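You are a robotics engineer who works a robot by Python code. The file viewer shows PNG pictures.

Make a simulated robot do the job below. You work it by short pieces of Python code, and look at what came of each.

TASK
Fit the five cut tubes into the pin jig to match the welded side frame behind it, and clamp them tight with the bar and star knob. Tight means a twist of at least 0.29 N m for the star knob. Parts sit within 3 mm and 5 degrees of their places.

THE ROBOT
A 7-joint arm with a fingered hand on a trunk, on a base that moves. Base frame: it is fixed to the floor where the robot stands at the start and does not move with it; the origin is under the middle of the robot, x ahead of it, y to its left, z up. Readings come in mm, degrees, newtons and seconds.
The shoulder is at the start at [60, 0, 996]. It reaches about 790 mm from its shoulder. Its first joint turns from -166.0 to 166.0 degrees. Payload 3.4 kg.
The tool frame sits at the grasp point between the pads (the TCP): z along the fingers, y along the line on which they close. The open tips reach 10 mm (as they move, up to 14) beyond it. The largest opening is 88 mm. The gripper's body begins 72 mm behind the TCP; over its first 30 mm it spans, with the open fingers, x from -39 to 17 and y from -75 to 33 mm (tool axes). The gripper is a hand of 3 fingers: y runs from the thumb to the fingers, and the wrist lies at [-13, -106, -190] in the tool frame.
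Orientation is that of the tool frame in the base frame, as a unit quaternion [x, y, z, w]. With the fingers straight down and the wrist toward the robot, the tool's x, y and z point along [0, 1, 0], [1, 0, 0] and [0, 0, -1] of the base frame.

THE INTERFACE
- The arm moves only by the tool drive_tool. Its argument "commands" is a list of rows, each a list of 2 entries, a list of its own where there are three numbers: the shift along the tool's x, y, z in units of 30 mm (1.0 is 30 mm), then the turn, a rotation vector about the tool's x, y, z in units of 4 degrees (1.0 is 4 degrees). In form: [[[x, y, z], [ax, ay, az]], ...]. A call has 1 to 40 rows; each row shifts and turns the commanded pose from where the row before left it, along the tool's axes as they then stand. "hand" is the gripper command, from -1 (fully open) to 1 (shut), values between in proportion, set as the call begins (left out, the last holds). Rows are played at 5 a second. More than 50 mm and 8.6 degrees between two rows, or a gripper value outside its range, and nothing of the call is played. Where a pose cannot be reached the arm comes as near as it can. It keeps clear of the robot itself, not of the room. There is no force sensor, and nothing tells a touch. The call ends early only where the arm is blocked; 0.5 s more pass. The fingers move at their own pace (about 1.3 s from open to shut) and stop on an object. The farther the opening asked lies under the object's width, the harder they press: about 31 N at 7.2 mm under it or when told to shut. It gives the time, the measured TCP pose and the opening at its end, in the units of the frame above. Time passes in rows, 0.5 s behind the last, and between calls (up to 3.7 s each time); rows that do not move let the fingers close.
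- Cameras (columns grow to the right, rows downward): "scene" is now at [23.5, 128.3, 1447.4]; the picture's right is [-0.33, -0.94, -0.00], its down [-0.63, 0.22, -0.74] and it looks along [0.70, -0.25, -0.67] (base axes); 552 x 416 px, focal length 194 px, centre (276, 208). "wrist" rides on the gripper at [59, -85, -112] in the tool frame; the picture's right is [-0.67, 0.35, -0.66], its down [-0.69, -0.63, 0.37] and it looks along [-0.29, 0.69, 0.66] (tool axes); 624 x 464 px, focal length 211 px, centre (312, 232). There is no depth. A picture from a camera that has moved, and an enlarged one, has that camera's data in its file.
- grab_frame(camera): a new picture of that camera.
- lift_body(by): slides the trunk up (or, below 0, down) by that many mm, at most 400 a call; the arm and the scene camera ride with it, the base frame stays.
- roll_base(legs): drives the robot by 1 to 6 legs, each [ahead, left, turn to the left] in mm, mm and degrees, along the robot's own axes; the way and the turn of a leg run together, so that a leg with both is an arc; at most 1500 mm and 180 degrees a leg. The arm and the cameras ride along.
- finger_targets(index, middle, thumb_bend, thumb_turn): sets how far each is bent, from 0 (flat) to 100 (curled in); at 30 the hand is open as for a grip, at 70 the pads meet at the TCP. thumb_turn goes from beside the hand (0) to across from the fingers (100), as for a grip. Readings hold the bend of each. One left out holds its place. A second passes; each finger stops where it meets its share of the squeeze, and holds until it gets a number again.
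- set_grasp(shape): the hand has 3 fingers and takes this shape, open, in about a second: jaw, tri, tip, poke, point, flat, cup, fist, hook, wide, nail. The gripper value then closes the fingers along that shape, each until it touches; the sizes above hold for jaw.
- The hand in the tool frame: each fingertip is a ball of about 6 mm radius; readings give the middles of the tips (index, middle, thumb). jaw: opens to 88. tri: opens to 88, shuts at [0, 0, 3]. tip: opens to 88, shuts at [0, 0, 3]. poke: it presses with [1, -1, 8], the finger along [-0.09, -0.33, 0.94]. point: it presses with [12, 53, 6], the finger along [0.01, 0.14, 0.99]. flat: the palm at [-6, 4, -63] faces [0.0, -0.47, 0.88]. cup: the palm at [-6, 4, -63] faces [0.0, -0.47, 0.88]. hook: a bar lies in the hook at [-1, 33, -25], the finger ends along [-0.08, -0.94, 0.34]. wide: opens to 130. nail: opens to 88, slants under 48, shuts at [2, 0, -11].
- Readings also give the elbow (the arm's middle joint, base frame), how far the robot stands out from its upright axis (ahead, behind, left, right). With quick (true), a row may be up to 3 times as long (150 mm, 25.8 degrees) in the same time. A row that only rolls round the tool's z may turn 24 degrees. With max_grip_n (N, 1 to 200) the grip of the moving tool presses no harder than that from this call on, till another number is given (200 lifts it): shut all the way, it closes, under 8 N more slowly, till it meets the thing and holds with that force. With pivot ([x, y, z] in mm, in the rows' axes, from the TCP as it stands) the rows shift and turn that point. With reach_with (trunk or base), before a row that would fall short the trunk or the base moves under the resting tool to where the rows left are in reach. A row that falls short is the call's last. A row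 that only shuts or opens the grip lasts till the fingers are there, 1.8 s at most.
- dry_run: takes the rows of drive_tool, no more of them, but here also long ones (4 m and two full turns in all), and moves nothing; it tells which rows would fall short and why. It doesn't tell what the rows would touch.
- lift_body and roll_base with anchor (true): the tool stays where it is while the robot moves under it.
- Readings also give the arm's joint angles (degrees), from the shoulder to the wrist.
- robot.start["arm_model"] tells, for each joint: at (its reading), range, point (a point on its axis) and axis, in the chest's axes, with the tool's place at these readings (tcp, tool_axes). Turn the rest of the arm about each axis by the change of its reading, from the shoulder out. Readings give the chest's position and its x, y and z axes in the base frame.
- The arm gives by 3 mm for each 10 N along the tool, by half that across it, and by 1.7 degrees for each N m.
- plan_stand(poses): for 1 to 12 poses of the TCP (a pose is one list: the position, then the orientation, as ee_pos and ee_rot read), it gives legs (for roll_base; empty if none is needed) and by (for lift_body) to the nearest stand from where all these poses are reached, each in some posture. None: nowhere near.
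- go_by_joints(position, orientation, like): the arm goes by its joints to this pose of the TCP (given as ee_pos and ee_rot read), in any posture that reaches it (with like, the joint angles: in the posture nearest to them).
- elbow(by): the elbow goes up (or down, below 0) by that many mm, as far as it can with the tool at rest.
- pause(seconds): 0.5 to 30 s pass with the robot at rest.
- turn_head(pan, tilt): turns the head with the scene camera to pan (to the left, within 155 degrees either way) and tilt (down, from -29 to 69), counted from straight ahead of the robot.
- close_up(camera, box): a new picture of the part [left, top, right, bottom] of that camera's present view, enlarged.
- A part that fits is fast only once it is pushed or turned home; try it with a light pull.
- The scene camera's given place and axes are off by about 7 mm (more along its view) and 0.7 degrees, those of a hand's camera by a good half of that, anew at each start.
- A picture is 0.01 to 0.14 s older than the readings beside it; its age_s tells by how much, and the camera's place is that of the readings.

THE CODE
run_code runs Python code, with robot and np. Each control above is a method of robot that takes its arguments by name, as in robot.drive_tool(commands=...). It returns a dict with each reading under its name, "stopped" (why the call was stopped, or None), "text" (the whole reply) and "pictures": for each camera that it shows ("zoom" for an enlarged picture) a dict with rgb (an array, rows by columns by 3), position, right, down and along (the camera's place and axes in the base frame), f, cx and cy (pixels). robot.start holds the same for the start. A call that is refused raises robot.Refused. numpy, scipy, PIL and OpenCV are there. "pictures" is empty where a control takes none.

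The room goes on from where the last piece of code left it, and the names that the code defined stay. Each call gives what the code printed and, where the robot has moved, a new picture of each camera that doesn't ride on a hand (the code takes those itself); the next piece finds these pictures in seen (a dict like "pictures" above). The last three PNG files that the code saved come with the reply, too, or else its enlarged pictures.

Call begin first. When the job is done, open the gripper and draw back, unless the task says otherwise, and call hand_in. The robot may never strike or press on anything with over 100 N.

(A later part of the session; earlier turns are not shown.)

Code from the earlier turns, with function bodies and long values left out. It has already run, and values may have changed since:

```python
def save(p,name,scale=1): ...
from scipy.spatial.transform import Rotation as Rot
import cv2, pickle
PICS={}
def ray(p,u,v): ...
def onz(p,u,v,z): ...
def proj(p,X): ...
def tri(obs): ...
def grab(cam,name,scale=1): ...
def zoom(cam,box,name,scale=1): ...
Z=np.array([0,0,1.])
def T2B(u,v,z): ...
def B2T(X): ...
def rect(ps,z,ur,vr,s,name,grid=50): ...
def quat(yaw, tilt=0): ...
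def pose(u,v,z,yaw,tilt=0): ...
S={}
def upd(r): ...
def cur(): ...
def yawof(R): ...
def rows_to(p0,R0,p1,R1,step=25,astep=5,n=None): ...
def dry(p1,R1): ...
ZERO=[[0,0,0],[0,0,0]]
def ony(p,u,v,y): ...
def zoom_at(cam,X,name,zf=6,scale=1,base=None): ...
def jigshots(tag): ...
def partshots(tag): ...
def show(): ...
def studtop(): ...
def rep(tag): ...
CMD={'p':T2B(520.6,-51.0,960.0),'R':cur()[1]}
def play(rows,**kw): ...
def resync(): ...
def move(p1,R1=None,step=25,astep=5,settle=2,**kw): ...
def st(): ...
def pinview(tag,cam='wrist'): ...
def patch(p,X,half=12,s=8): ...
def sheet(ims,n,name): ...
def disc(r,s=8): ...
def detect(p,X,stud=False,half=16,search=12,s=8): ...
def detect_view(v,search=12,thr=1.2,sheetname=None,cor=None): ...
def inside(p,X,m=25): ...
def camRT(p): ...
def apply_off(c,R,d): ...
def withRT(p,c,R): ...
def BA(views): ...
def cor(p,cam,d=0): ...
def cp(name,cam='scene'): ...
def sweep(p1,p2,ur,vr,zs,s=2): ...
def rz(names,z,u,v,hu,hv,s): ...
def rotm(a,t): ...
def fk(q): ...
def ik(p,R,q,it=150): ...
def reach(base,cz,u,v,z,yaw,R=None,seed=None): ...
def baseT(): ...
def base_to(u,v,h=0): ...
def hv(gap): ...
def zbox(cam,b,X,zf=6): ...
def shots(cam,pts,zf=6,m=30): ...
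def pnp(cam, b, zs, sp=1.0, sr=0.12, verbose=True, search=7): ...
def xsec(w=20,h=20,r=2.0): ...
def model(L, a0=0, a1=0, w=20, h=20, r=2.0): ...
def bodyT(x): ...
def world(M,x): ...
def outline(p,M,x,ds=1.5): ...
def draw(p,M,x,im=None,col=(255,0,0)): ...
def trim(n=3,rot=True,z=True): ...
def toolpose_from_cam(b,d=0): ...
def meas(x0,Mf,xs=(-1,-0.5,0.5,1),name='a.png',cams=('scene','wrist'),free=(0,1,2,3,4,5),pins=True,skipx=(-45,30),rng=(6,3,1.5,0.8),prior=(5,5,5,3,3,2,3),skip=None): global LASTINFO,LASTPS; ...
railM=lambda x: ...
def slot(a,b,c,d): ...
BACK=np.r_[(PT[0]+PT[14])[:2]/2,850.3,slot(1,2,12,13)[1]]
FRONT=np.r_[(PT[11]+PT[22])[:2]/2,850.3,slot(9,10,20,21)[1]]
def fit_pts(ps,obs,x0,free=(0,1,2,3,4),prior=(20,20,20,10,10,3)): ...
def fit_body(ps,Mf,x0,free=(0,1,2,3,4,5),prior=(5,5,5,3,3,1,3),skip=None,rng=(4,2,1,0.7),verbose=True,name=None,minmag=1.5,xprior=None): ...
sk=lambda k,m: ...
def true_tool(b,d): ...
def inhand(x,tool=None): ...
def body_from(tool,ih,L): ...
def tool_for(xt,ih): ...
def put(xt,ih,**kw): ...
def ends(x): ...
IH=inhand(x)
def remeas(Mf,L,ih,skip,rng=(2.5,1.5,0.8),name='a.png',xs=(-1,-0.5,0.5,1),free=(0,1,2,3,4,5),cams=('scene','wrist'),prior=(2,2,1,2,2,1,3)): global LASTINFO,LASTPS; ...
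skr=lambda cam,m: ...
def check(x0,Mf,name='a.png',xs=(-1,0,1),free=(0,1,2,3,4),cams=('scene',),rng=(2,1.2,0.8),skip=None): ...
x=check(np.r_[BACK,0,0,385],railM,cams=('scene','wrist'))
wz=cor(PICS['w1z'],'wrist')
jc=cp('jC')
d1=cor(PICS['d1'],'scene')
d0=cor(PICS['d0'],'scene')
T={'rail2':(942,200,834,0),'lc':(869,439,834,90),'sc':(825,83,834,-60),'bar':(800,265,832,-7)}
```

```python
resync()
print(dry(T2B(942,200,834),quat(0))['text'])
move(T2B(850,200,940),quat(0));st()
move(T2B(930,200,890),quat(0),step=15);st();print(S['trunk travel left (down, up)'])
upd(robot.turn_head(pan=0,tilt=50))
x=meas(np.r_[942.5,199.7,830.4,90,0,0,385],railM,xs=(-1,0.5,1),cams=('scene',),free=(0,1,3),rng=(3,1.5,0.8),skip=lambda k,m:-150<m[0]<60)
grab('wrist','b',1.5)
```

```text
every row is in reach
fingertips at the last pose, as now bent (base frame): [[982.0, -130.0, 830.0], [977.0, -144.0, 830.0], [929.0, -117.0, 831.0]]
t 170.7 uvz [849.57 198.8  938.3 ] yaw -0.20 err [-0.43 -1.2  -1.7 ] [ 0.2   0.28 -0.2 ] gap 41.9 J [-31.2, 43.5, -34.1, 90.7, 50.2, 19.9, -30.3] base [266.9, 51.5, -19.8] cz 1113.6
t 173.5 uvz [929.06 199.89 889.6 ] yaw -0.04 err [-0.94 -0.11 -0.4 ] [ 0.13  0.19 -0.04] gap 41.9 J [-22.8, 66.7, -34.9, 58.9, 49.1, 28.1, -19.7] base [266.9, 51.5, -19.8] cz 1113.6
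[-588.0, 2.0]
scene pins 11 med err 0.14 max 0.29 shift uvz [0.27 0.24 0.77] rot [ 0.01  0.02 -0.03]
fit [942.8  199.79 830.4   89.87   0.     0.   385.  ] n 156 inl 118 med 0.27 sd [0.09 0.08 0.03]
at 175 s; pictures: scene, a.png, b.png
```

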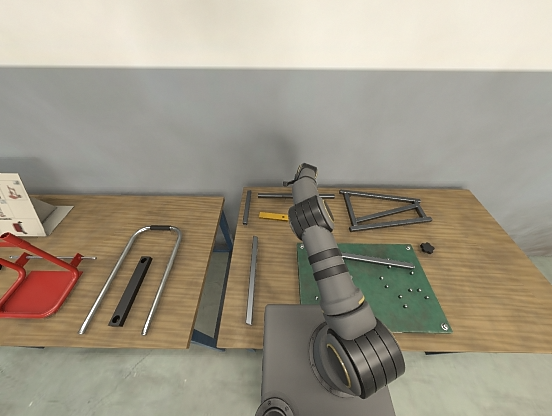

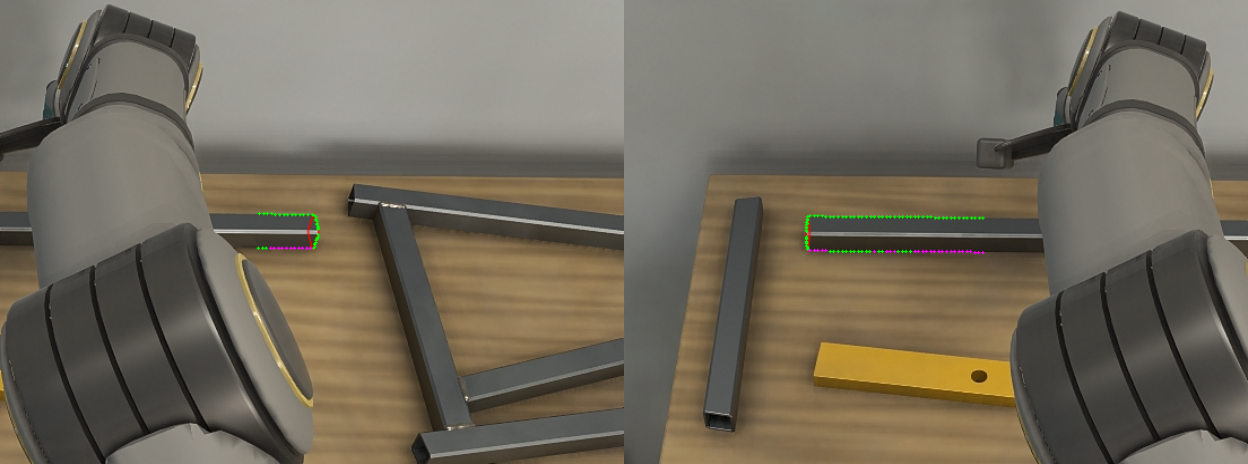

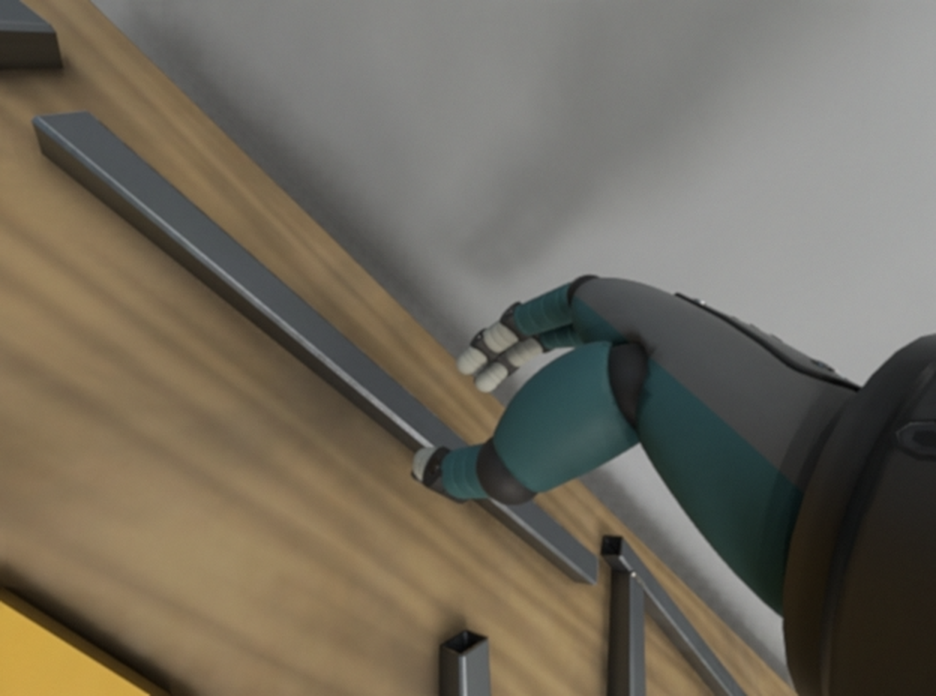

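```python
trim(2)
move(T2B(944,202.5,860),quat(-0.1),step=8);st()
move(T2B(944,202.5,845),step=4);st();trim(2)
move(T2B(944,202.5,834),step=2);st();print(S['trunk travel left (down, up)'])
play([ZERO]*8,hand=1);st();print(S['fingertips'],S['bend'])
move(T2B(944,202.5,870),step=4);st()
grab('wrist','a',1.5)
```

```text
t 176.2 uvz [944.26 202.52 862.2 ] yaw -0.13 err [0.26 0.02 2.2 ] [ 0.05 -0.32 -0.03] gap 41.9 J [-20.6, 74.4, -35.4, 49.4, 48.6, 28.6, -15.9] base [266.9, 51.5, -19.8] cz 1113.5
t 177.5 uvz [945.2  203.17 845.1 ] yaw -0.13 err [1.2  0.67 0.1 ] [ 0.08 -0.48 -0.03] gap 41.9 J [-19.9, 76.5, -34.5, 48.3, 48.7, 27.1, -16.0] base [266.9, 51.5, -19.8] cz 1113.5
t 179.4 uvz [944.24 203.78 833.8 ] yaw -0.13 err [ 0.24  1.28 -0.2 ] [ 0.01 -0.08 -0.  ] gap 41.9 J [-19.4, 78.2, -34.1, 47.0, 48.8, 26.4, -15.8] base [266.9, 51.5, -19.8] cz 1113.5
[-588.0, 2.0]
t 182.4 uvz [944.38 202.77 832.6 ] yaw -0.13 err [ 0.38  0.27 -1.4 ] [ 0.01 -0.08 -0.  ] gap 10.6 J [-19.4, 78.2, -34.0, 47.0, 48.8, 26.4, -15.9] base [266.9, 51.5, -19.8] cz 1113.5
[[5.9, 11.2, 3.6], [-11.3, 10.6, 2.5], [0.0, -14.9, 1.8]] [66.0, 65.0, 62.0, 100.0]
t 184.7 uvz [944.18 201.85 869.1 ] yaw -0.13 err [ 0.18 -0.65 -0.9 ] [-0.01  0.08 -0.  ] gap 10.6 J [-21.5, 73.4, -37.4, 50.6, 51.1, 29.6, -17.4] base [266.9, 51.5, -19.8] cz 1112.9
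at 185 s; pictures: scene, a.png
```

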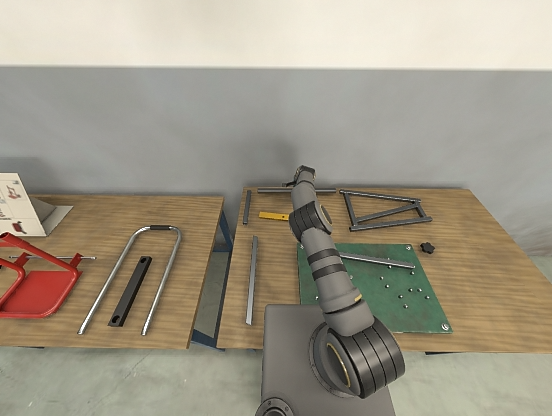

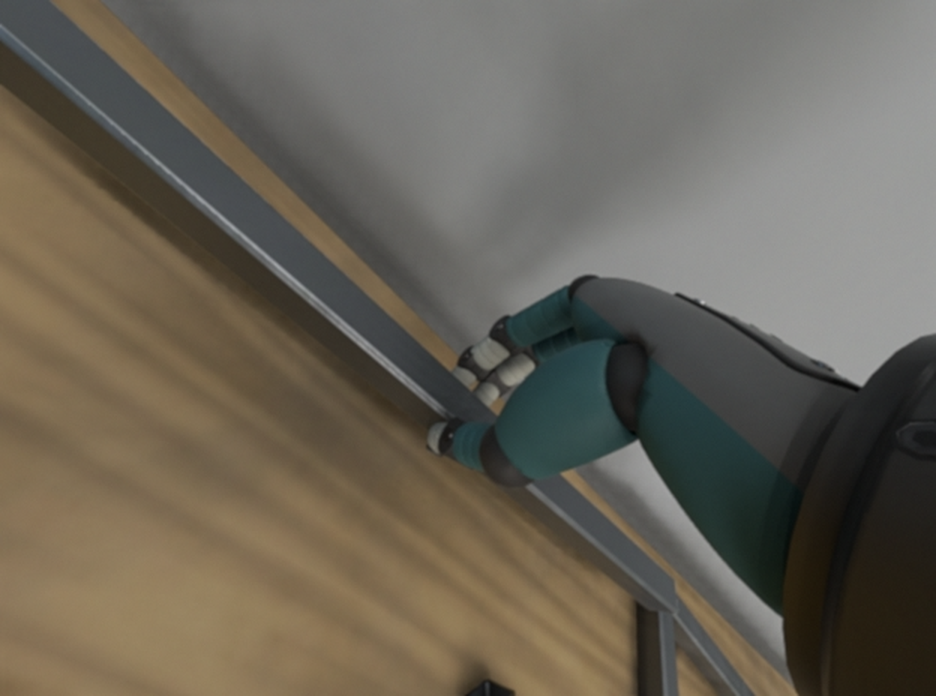

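```python
move(T2B(930,200,940),step=8);move(T2B(760,120,950),step=15);st()
base_to(20,138);base_to(-40,20);resync()
upd(robot.turn_head(pan=-10,tilt=58))
print(dry(T2B(432,-18,854),quat(8.8))['text'])
move(T2B(432,-18,930),quat(8.8),step=10,astep=2);st()
move(T2B(432,-18,905),step=6);st()
move(T2B(432,-18,882),step=4,settle=4);st()
IH=(np.array([-3.3,-1.9,3.0]),IH[1]*Rot.from_euler('ZY',[-1.2,1.6],degrees=True))
skr=lambda cam,m:(-65<m[0]<170) if cam=='scene' else (-25<m[0]<70)
x=remeas(railM,385,IH,skr,rng=(6,4,2.5,1.5,0.8));ih2=inhand(x)
```

```text
t 191.2 uvz [758.92 119.27 950.1 ] yaw -0.13 err [-1.08 -0.73  0.1 ] [ 0.01 -0.08 -0.  ] gap 10.7 J [-12.3, 21.6, -19.4, 117.1, 62.3, 10.4, -62.1] base [266.9, 51.5, -19.8] cz 1113.6
base [ 18.9 139.6   0.1] ee-cmd [-1.14 -9.05 -0.2 ] dyaw -0.47
base [-42.8  22.9  -0.2] ee-cmd [ 0.11 -7.79 -0.2 ] dyaw -0.17
every row is in reach
fingertips at the last pose, as now bent (base frame): [[413.0, -157.0, 852.0], [409.0, -172.0, 853.0], [387.0, -155.0, 852.0]]
t 199.2 uvz [431.8  -17.78 930.9 ] yaw 8.79 err [-0.2   0.22  0.9 ] [ 0.1  -0.06 -0.01] gap 9.5 J [8.5, 16.7, -3.7, 127.7, 88.6, 13.3, -104.8] base [-32.7, 35.9, -19.7] cz 1113.5
t 200.9 uvz [431.66 -17.09 906.6 ] yaw 8.63 err [-0.34  0.91  1.6 ] [ 0.1  -0.06 -0.17] gap 9.3 J [7.7, 21.2, -4.6, 127.7, 107.0, 14.3, -123.2] base [-32.7, 35.9, -19.7] cz 1113.5
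t 203.4 uvz [432.49 -17.33 884.3 ] yaw 8.63 err [0.49 0.67 2.3 ] [-0.   -0.   -0.17] gap 9.4 J [4.1, 25.9, -8.2, 126.9, 118.4, 17.1, -133.8] base [-32.7, 35.9, -19.7] cz 1113.5
scene pins 7 med err 0.14 max 0.25 shift uvz [-0.78  0.66  0.48] rot [-0.06 -0.01  0.04]
wrist pins 13 med err 0.10 max 1.58 shift uvz [-1.32  0.13  0.62] rot [-0.03 -0.11 -0.  ]
pred [432.38 -20.47 880.31 -81.31  -0.06   0.23 385.  ]
fit [433.14 -24.64 880.62 -80.98   0.44   0.3  385.  ] n 83 inl 37 med 0.43 sd [0.54 0.77 0.81 0.18 0.27 0.88]
ends [array([402.99, 165.56, 872.1 ]), array([ 463.37, -214.67,  869.14])]
in hand [-7.54 -1.78  2.69] xaxis [-57.29   0.42   0.44] tool-cmd [1.76 1.07 1.31] [ 0.01 -0.06 -0.2 ]
at 203 s; pictures: scene, a.png
```

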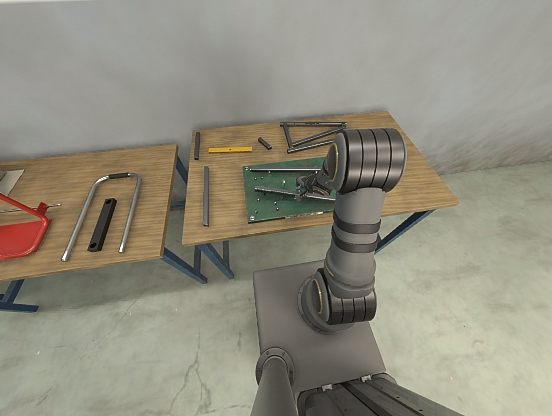

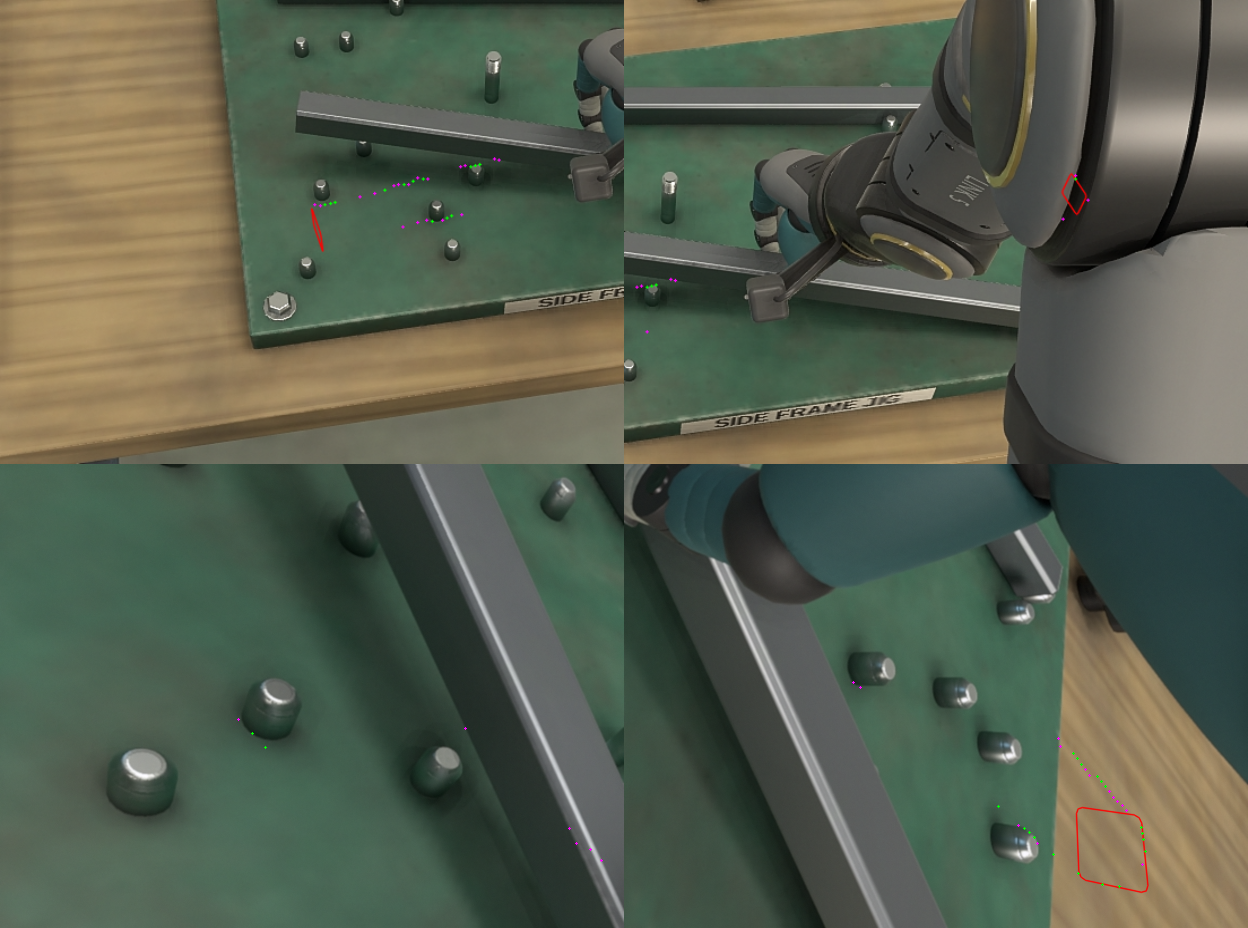

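```python
print(S['fingertips'],S['bend'],S['finger_gap'])
p,R=cur()
b=grab('wrist','a',1.5);bc=cor(b,'wrist')
z=zbox('wrist',bc,p,zf=4);save(z,'b.png',1.5)
b=robot.grab_frame(camera='scene')['pictures']['scene'];z=zbox('scene',cor(b,'scene'),p,zf=3);save(z,'c.png',2)
```

```text
[[2.8, 12.2, 2.4], [-8.0, 8.2, 3.0], [7.7, -14.3, 2.1]] [64.0, 69.0, 62.0, 97.0] 9.4
at 203 s; pictures: a.png, b.png, c.png
```

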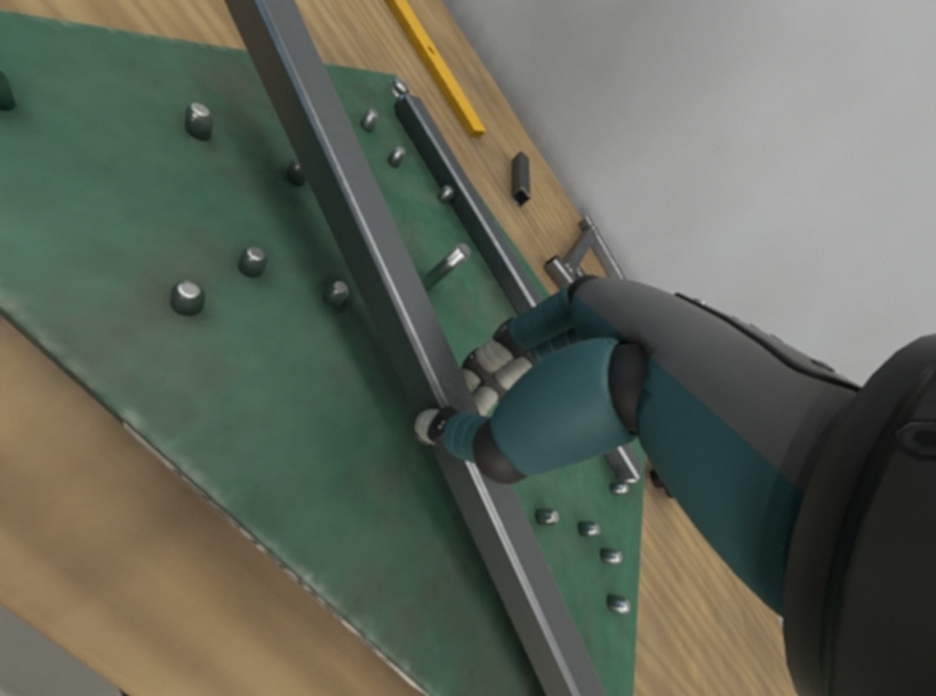

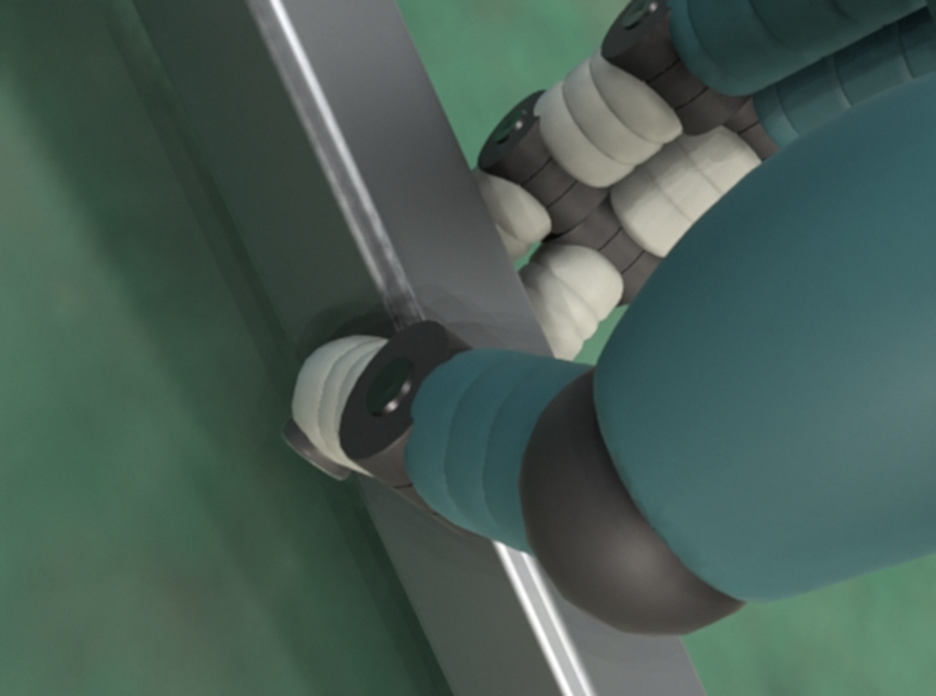

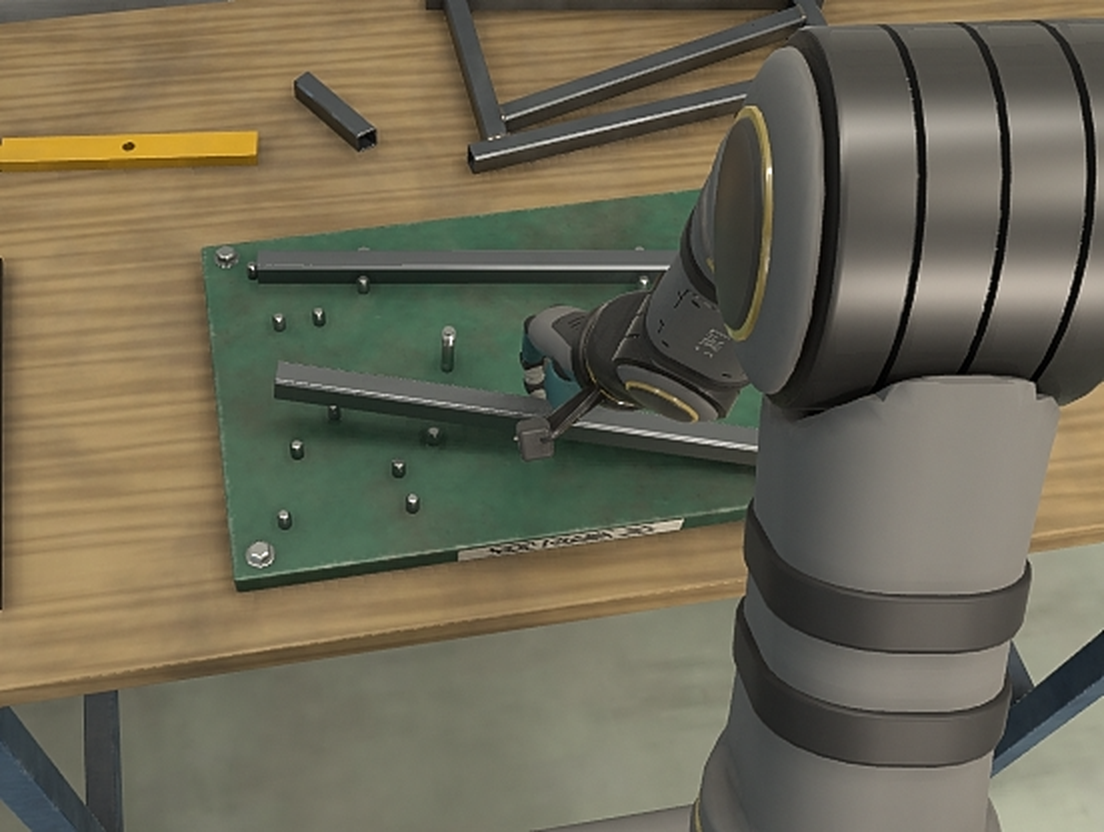

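```python
IHs=(np.array([-2.5,-2.5,3.0]),Rot.from_euler('z',24,degrees=True)*IH[1])
skr=lambda cam,m:(-50<m[0]) if cam=='scene' else (-25<m[0]<50)
x=remeas(railM,385,IHs,skr,rng=(8,6,4,2.5,1.5,0.8),prior=(3,3,1.5,3,3,1,3));ih2=inhand(x)
```

```text
scene pins 7 med err 0.14 max 0.25 shift uvz [-0.78  0.66  0.48] rot [-0.06 -0.01  0.04]
wrist pins 13 med err 0.10 max 1.58 shift uvz [-1.32  0.13  0.63] rot [-0.03 -0.11 -0.  ]
pred [ 431.67  -19.77  880.31 -105.31   -0.04    0.22  385.  ]
fit [ 431.27  -18.27  878.28 -104.81    6.15    3.22  385.  ] n 324 inl 316 med 0.05 sd [0.3  0.11 0.35 0.13 0.16 0.68]
ends [array([481.03, 167.65, 888.97]), array([ 383.15, -202.41,  847.74])]
in hand [-0.96 -2.67  5.03] xaxis [-52.27 -22.65   6.11] tool-cmd [1.76 1.07 1.31] [ 0.01 -0.06 -0.2 ]
at 203 s; pictures: a.png
```

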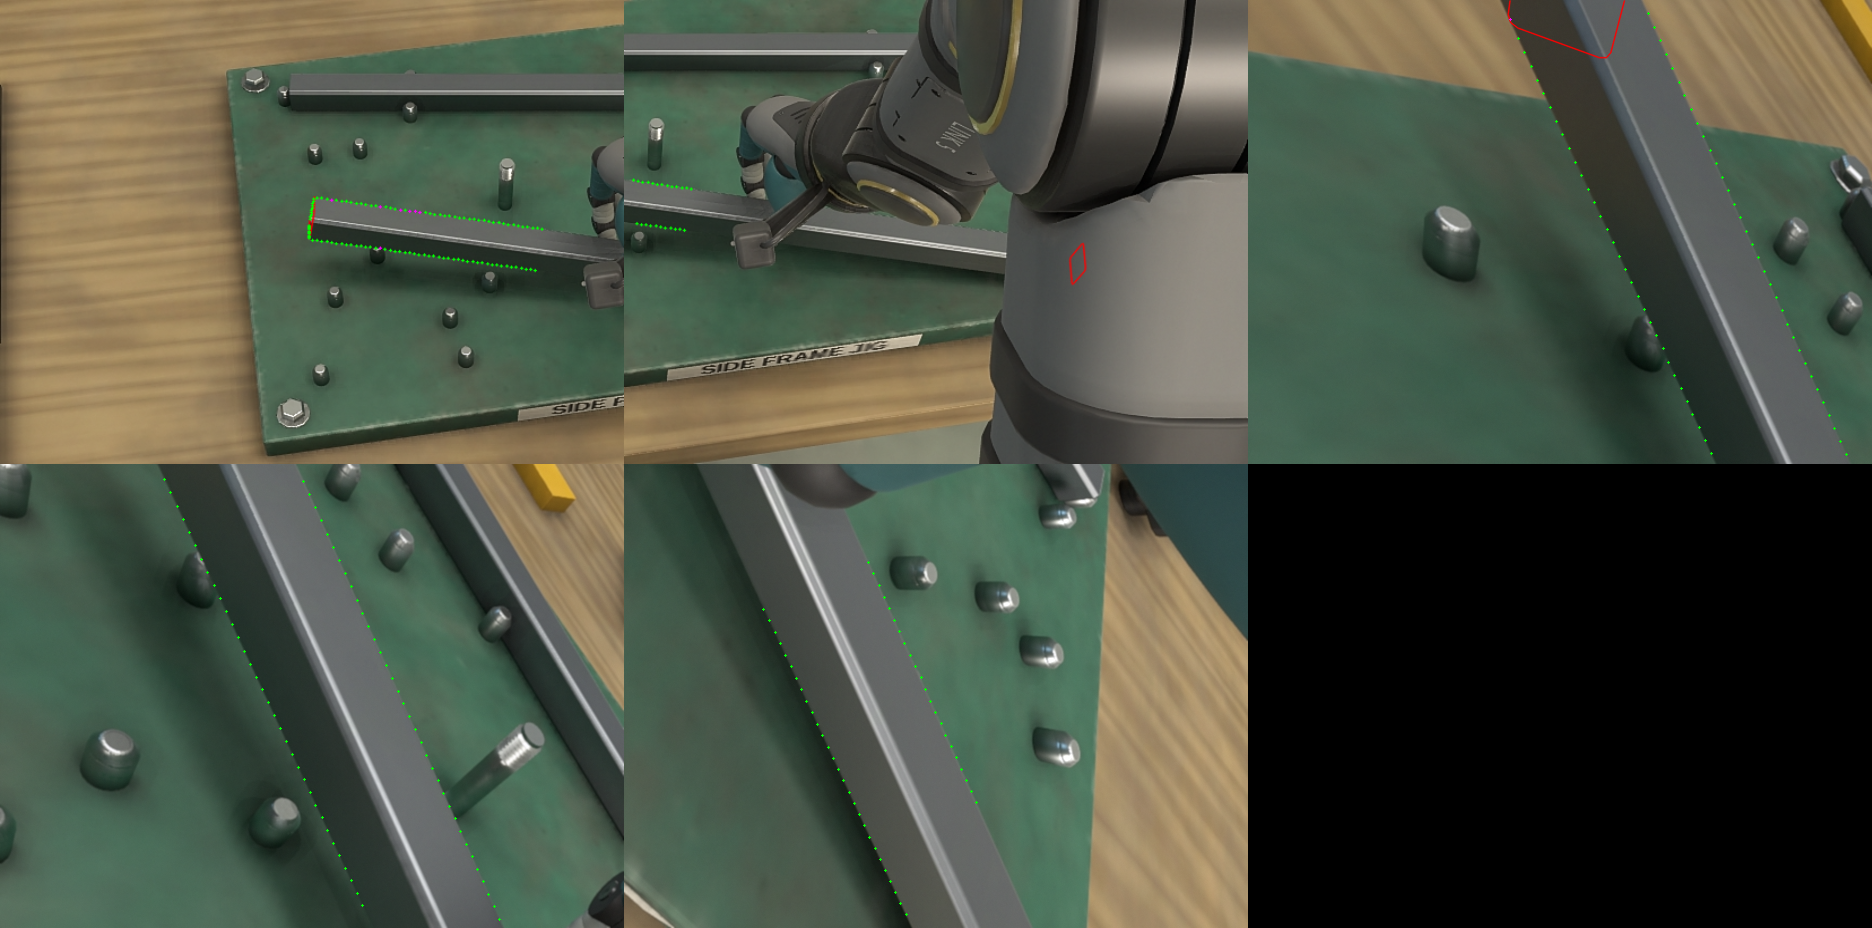

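```python
x[5]=1.5;IH=inhand(x);BIAS=np.array([0.8,0.8,1.5])
move(CMD['p']+Z*25,step=3);st()
pp,RR=tool_for([FRONT[0],FRONT[1],900,FRONT[3]],IH);print(dry(pp,RR)['text'])
put([FRONT[0],FRONT[1],900,FRONT[3]],IH,step=2,astep=0.8,settle=4);st();print(S['fingertips'])
put([FRONT[0],FRONT[1],875,FRONT[3]],IH,step=2,astep=0.8,settle=4);st();print(S['fingertips'])
x=remeas(railM,385,IH,skr,rng=(6,4,2.5,1.5,0.8),prior=(3,3,1.5,3,3,1,3));ih2=inhand(x);print('target ends',ends(np.r_[FRONT,0,0,385]))
```

```text
in hand [-0.96 -2.67  5.03] xaxis [-52.27 -22.65   6.11] tool-cmd [1.76 1.07 1.31] [ 0.01 -0.06 -0.2 ]
t 205.7 uvz [433.02 -17.03 909.1 ] yaw 8.63 err [1.02 0.97 2.1 ] [ 0.1  -0.06 -0.17] gap 9.3 J [7.7, 21.1, -4.6, 127.4, 105.2, 14.1, -121.3] base [-32.7, 35.9, -19.7] cz 1113.5
every row is in reach
fingertips at the last pose, as now bent (base frame): [[408.0, -154.0, 900.0], [415.0, -165.0, 900.0], [389.0, -171.0, 904.0]]
t 212.8 uvz [433.43 -16.68 904.6 ] yaw 32.23 err [2.07 2.47 1.36] [-0.39  0.61  0.09] gap 9.7 J [7.5, 24.2, -6.9, 121.0, 72.2, 23.7, -112.5] base [-32.7, 35.9, -19.7] cz 1113.5
[[5.5, 10.1, 3.2], [-6.6, 9.6, 3.1], [2.4, -15.8, 3.0]]
t 216.3 uvz [432.4  -17.36 880.3 ] yaw 32.23 err [1.04 1.79 2.06] [-0.39  0.61  0.09] gap 9.5 J [10.5, 28.4, -3.8, 120.7, 80.4, 21.9, -122.0] base [-32.7, 35.9, -19.7] cz 1113.5
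[[4.0, 10.3, 2.5], [-10.8, 10.3, 2.6], [0.4, -16.4, 1.7]]
scene pins 11 med err 0.10 max 0.22 shift uvz [-0.66 -0.19  0.12] rot [ 0.04 -0.03 -0.01]
wrist pins 12 med err 0.05 max 0.12 shift uvz [0.36 0.24 0.15] rot [ 0.06 -0.07 -0.04]
pred [430.89 -20.03 874.84 -81.07  -0.19  -0.52 385.  ]
fit [429.11 -17.09 874.48 -84.71  -4.01  -0.41 385.  ] n 54 inl 25 med 0.46 sd [0.88 0.3  0.99 0.52 0.61 0.95]
ends [array([411.41, 173.41, 851.04]), array([ 446.81, -209.01,  877.96])]
in hand [ 2.49 -2.57  5.08] xaxis [-50.92 -26.16   2.41] tool-cmd [1.35 1.91 1.31] [-0.27  0.49  0.12]
target ends [array([400.91, 169.11, 840.3 ]), array([ 459.84, -211.35,  840.3 ])]
at 216 s; pictures: scene, a.png
```

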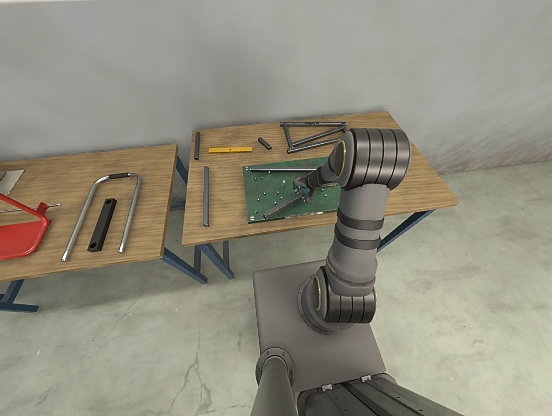

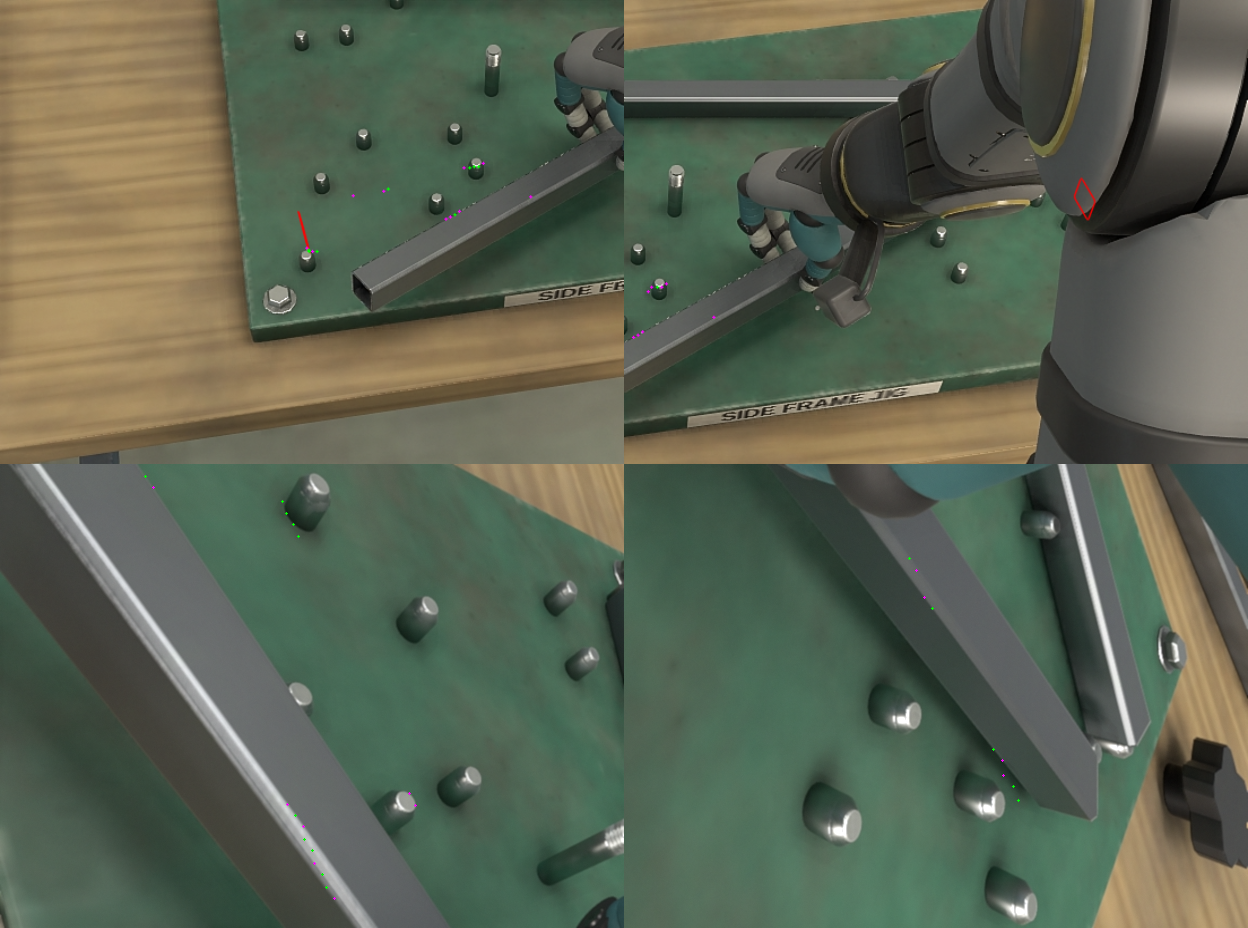

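```python
IH0=(np.array([-2.0,-2.0,4.0]),Rot.from_matrix(np.array([[-1,0,0],[0,1,0],[0,0,-1.]])))
def ihy(yaw,pitch=0,p=(-2,-2,4)): return (np.array(p,float),Rot.from_euler('z',yaw,degrees=True)*IH0[1]*Rot.from_euler('y',pitch,degrees=True))
x=remeas(railM,385,ihy(5,3),skr,rng=(10,6,4,2.5,1.5,0.8),prior=(3,3,1.5,3,3,1,3));ih2=inhand(x)
upd(robot.pause(seconds=5));print(S['fingertips'])
x=remeas(railM,385,ih2,skr,rng=(6,4,2.5,1.5,0.8),prior=(3,3,1.5,3,3,1,3));ih2=inhand(x)
```

```text
scene pins 11 med err 0.10 max 0.23 shift uvz [-0.63 -0.27  0.16] rot [ 0.05 -0.03 -0.02]
wrist pins 13 med err 0.06 max 0.11 shift uvz [0.38 0.21 0.15] rot [ 0.07 -0.08 -0.03]
pred [432.06 -20.46 875.9  -62.56  -2.36  -3.86 385.  ]
fit [437.89 -26.43 879.16 -63.03  -0.07  -3.79 385.  ] n 196 inl 100 med 0.39 sd [0.4  0.16 0.54 0.07 0.14 0.74]
ends [array([350.  , 144.83, 868.96]), array([ 524.62, -198.3 ,  869.41])]
in hand [-10.42  -0.5    1.34] xaxis [-56.8   -5.28   5.31] tool-cmd [1.38 1.89 1.31] [-0.27  0.48  0.13]
[[5.1, 10.1, 2.4], [-8.7, 12.4, 3.4], [-3.5, -14.9, 2.0]]
scene pins 12 med err 0.11 max 0.30 shift uvz [-0.62 -0.42  0.21] rot [ 0.05 -0.02 -0.  ]
wrist pins 14 med err 0.03 max 0.13 shift uvz [0.36 0.23 0.23] rot [ 0.06 -0.07 -0.03]
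pred [437.89 -26.43 879.27 -63.02  -0.09  -3.79 385.  ]
fit [437.19 -25.22 881.36 -61.14   1.08  -4.05 385.  ] n 154 inl 83 med 0.36 sd [0.4  0.24 0.5  0.08 0.13 0.87]
ends [array([343.57, 143.16, 875.03]), array([ 529.39, -193.95,  867.74])]
in hand [-9.22 -0.6  -0.87] xaxis [-56.85  -3.32   6.35] tool-cmd [1.38 1.88 1.41] [-0.29  0.48  0.13]
at 221 s; pictures: scene, a.png
```

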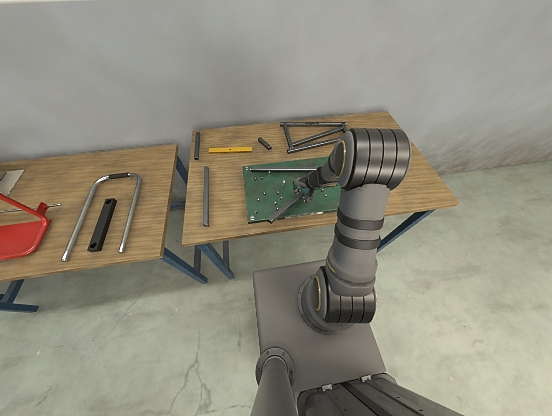

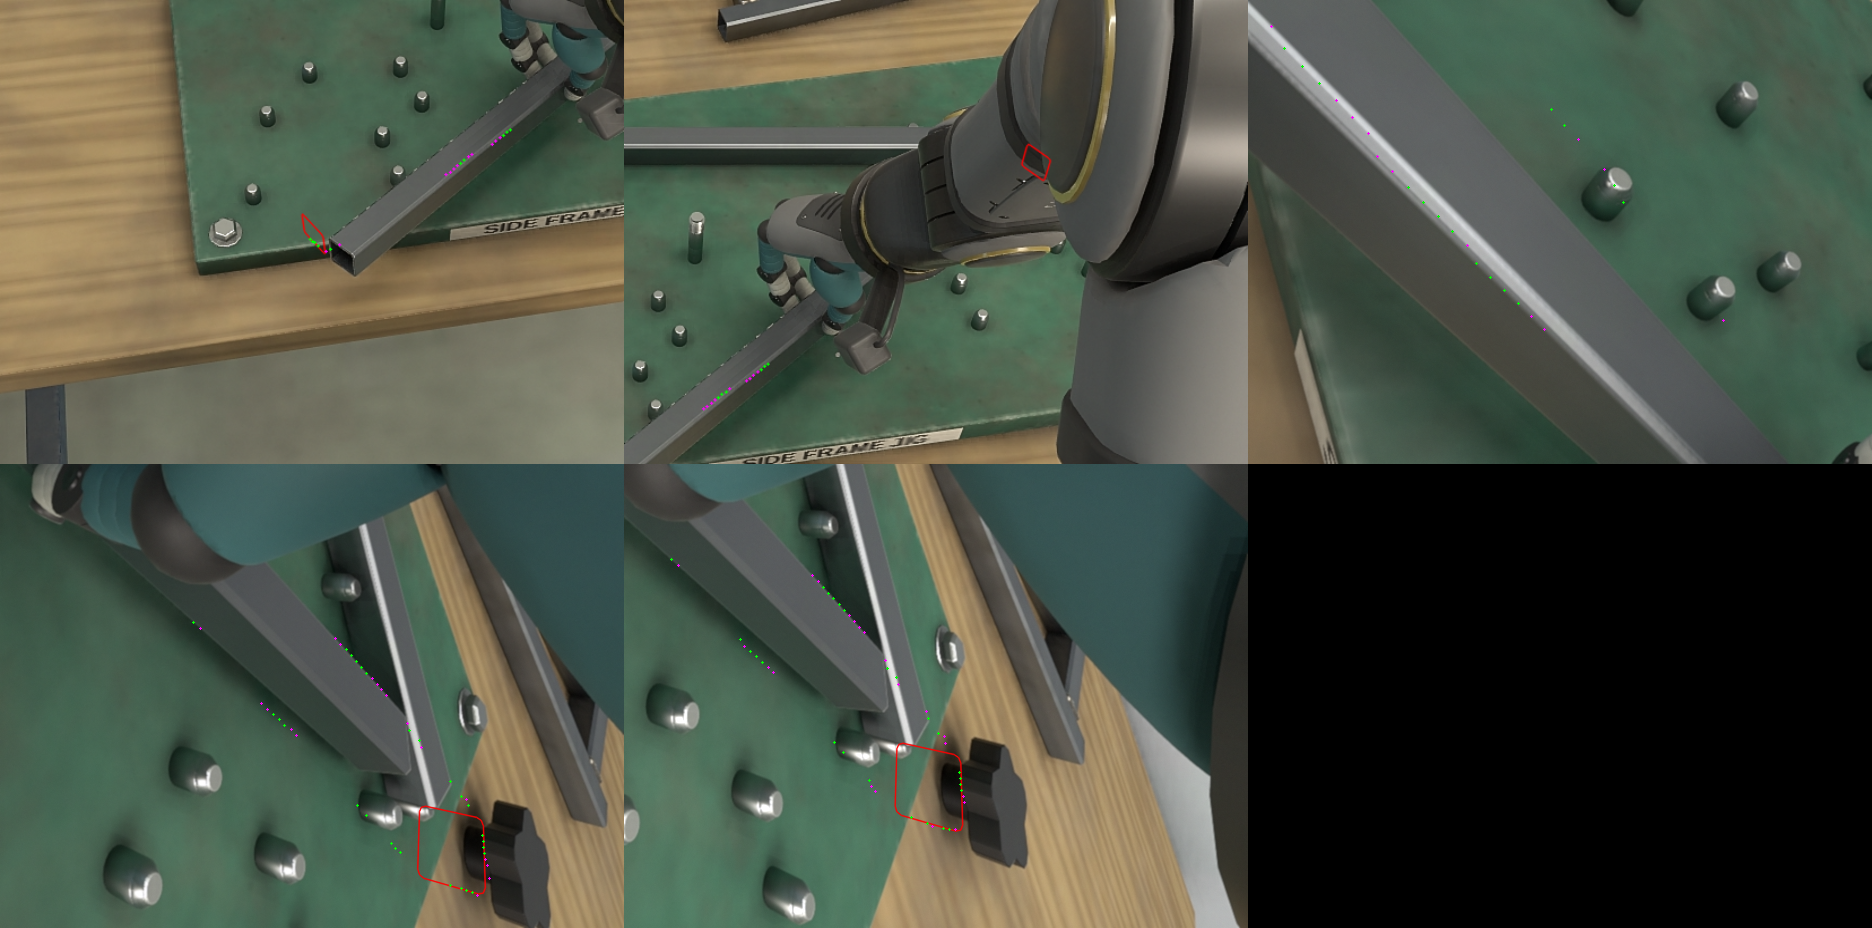

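```python
def score(ps,M,x,skip):
    W=world(M,x);tot=0;n=0
    for k,p in enumerate(ps):
        if '_g' not in p:
            im=cv2.GaussianBlur(p['rgb'].astype(np.float32),(0,0),2.5);f=np.stack([im.mean(2)*0.5,(im[...,1]-im[...,0])*2,(im[...,2]-im[...,1])*1.5],-1)
            p['_g']=(cv2.Sobel(f,cv2.CV_32F,1,0)/8,cv2.Sobel(f,cv2.CV_32F,0,1)/8)
        o=np.array(outline(p,M,x,ds=3));i=o[:,0].astype(int);j=o[:,1].astype(int);t=o[:,2:]
        X=W[i]*(1-t)+W[j]*t;ok=((X-p['position'])@p['along'])>20;q=proj(p,X);tg=proj(p,X+(W[j]-W[i])*1e-3)-q;tg/=np.linalg.norm(tg,axis=1)[:,None]
        H,Wd=p['rgb'].shape[:2];ok&=(q[:,0]>1)&(q[:,0]<Wd-1)&(q[:,1]>1)&(q[:,1]<H-1)
        qi=q[ok].astype(int);g=p['_g'][0][qi[:,1],qi[:,0]]*(-tg[ok,1:2])+p['_g'][1][qi[:,1],qi[:,0]]*tg[ok,0:1]
        tot+=np.minimum(np.linalg.norm(g,axis=1),3).sum()
    return tot
def search(ps,Mf,x0,dy=12,dp=8,st_=0.7):
    best=[]
    for a in np.arange(-dy,dy+.1,st_):
        for b in np.arange(-dp,dp+.1,st_):
            x=x0.copy();x[3]+=a;x[4]+=b;best.append((score(ps,Mf(x),x,None),a,b))
    best.sort(reverse=True);print(np.array(best[:3]));x=x0.copy();x[3]+=best[0][1];x[4]+=best[0][2];return x
tool=true_tool(*LASTINFO['wrist']);x0=body_from(tool,ihy(0,6,(-1,-2,5)),385);x0[5]=0
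x=search(LASTPS,railM,x0)
kinds=['scene']*2+['wrist']*3
x=fit_body(LASTPS,railM,x,skip=lambda k,m:skr(kinds[k],m),rng=(4,2.5,1.5,0.8),name='a.png',prior=(3,3,1.5,3,3,2));print(ends(x));ih2=inhand(x)
```

```text
[[761.84   4.1    5.3 ]
 [754.89   4.1    4.6 ]
 [747.32   4.8    6.  ]]
fit [434.15 -23.54 875.39 -53.36   6.46  -5.17 385.  ] n 440 inl 401 med 0.12 sd [0.21 0.13 0.24 0.03 0.06 0.5 ]
[array([318.6 , 130.3 , 887.15]), array([ 546.91, -176.66,  843.83])]
in hand [-5.65 -1.83  4.93] xaxis [-56.01   4.8   11.06] tool-cmd [1.38 1.88 1.41] [-0.29  0.48  0.13]
at 221 s; pictures: a.png
```

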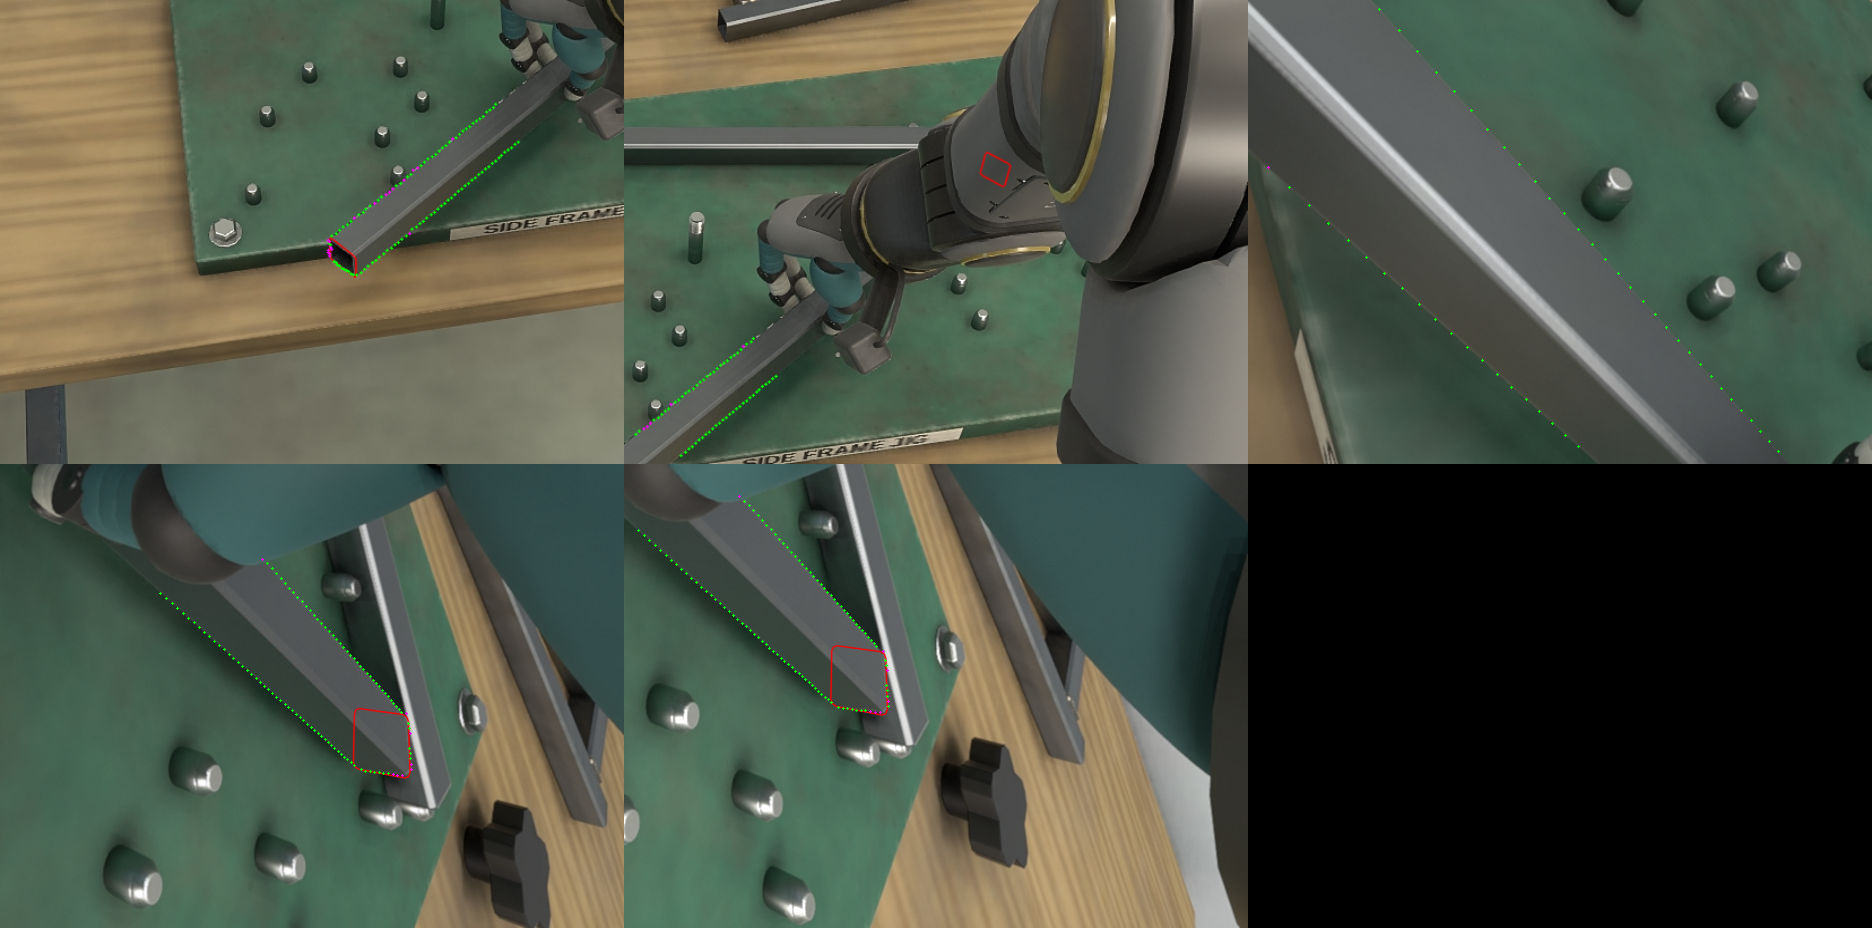

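```python
move(CMD['p']+Z*70,step=8,settle=0)
Rn=Rot.from_euler('z',53,degrees=True)*CMD['R']
print(dry(T2B(520,295,950),Rn)['text'])
move(T2B(520,295,950),Rn,step=14,astep=2.5);st();print(S['fingertips'])
upd(robot.turn_head(pan=20,tilt=55))
grab('wrist','a',1.3);zoom_at('scene',T2B(520,295,900),'b',zf=3,scale=2)
```

```text
every row is in reach
fingertips at the last pose, as now bent (base frame): [[591.0, 116.0, 947.0], [604.0, 110.0, 949.0], [583.0, 91.0, 950.0]]
t 229.9 uvz [520.14 296.85 952.  ] yaw 85.06 err [0.14 1.85 2.  ] [-0.14  0.45 -0.12] gap 9.7 J [-20.0, 51.9, 1.1, 62.9, 35.3, 51.8, -85.4] base [-32.7, 35.9, -19.7] cz 1114.3
[[3.6, 11.0, 3.3], [-6.9, 11.4, 3.6], [1.2, -16.0, 2.2]]
at 231 s; pictures: scene, a.png, b.png
```

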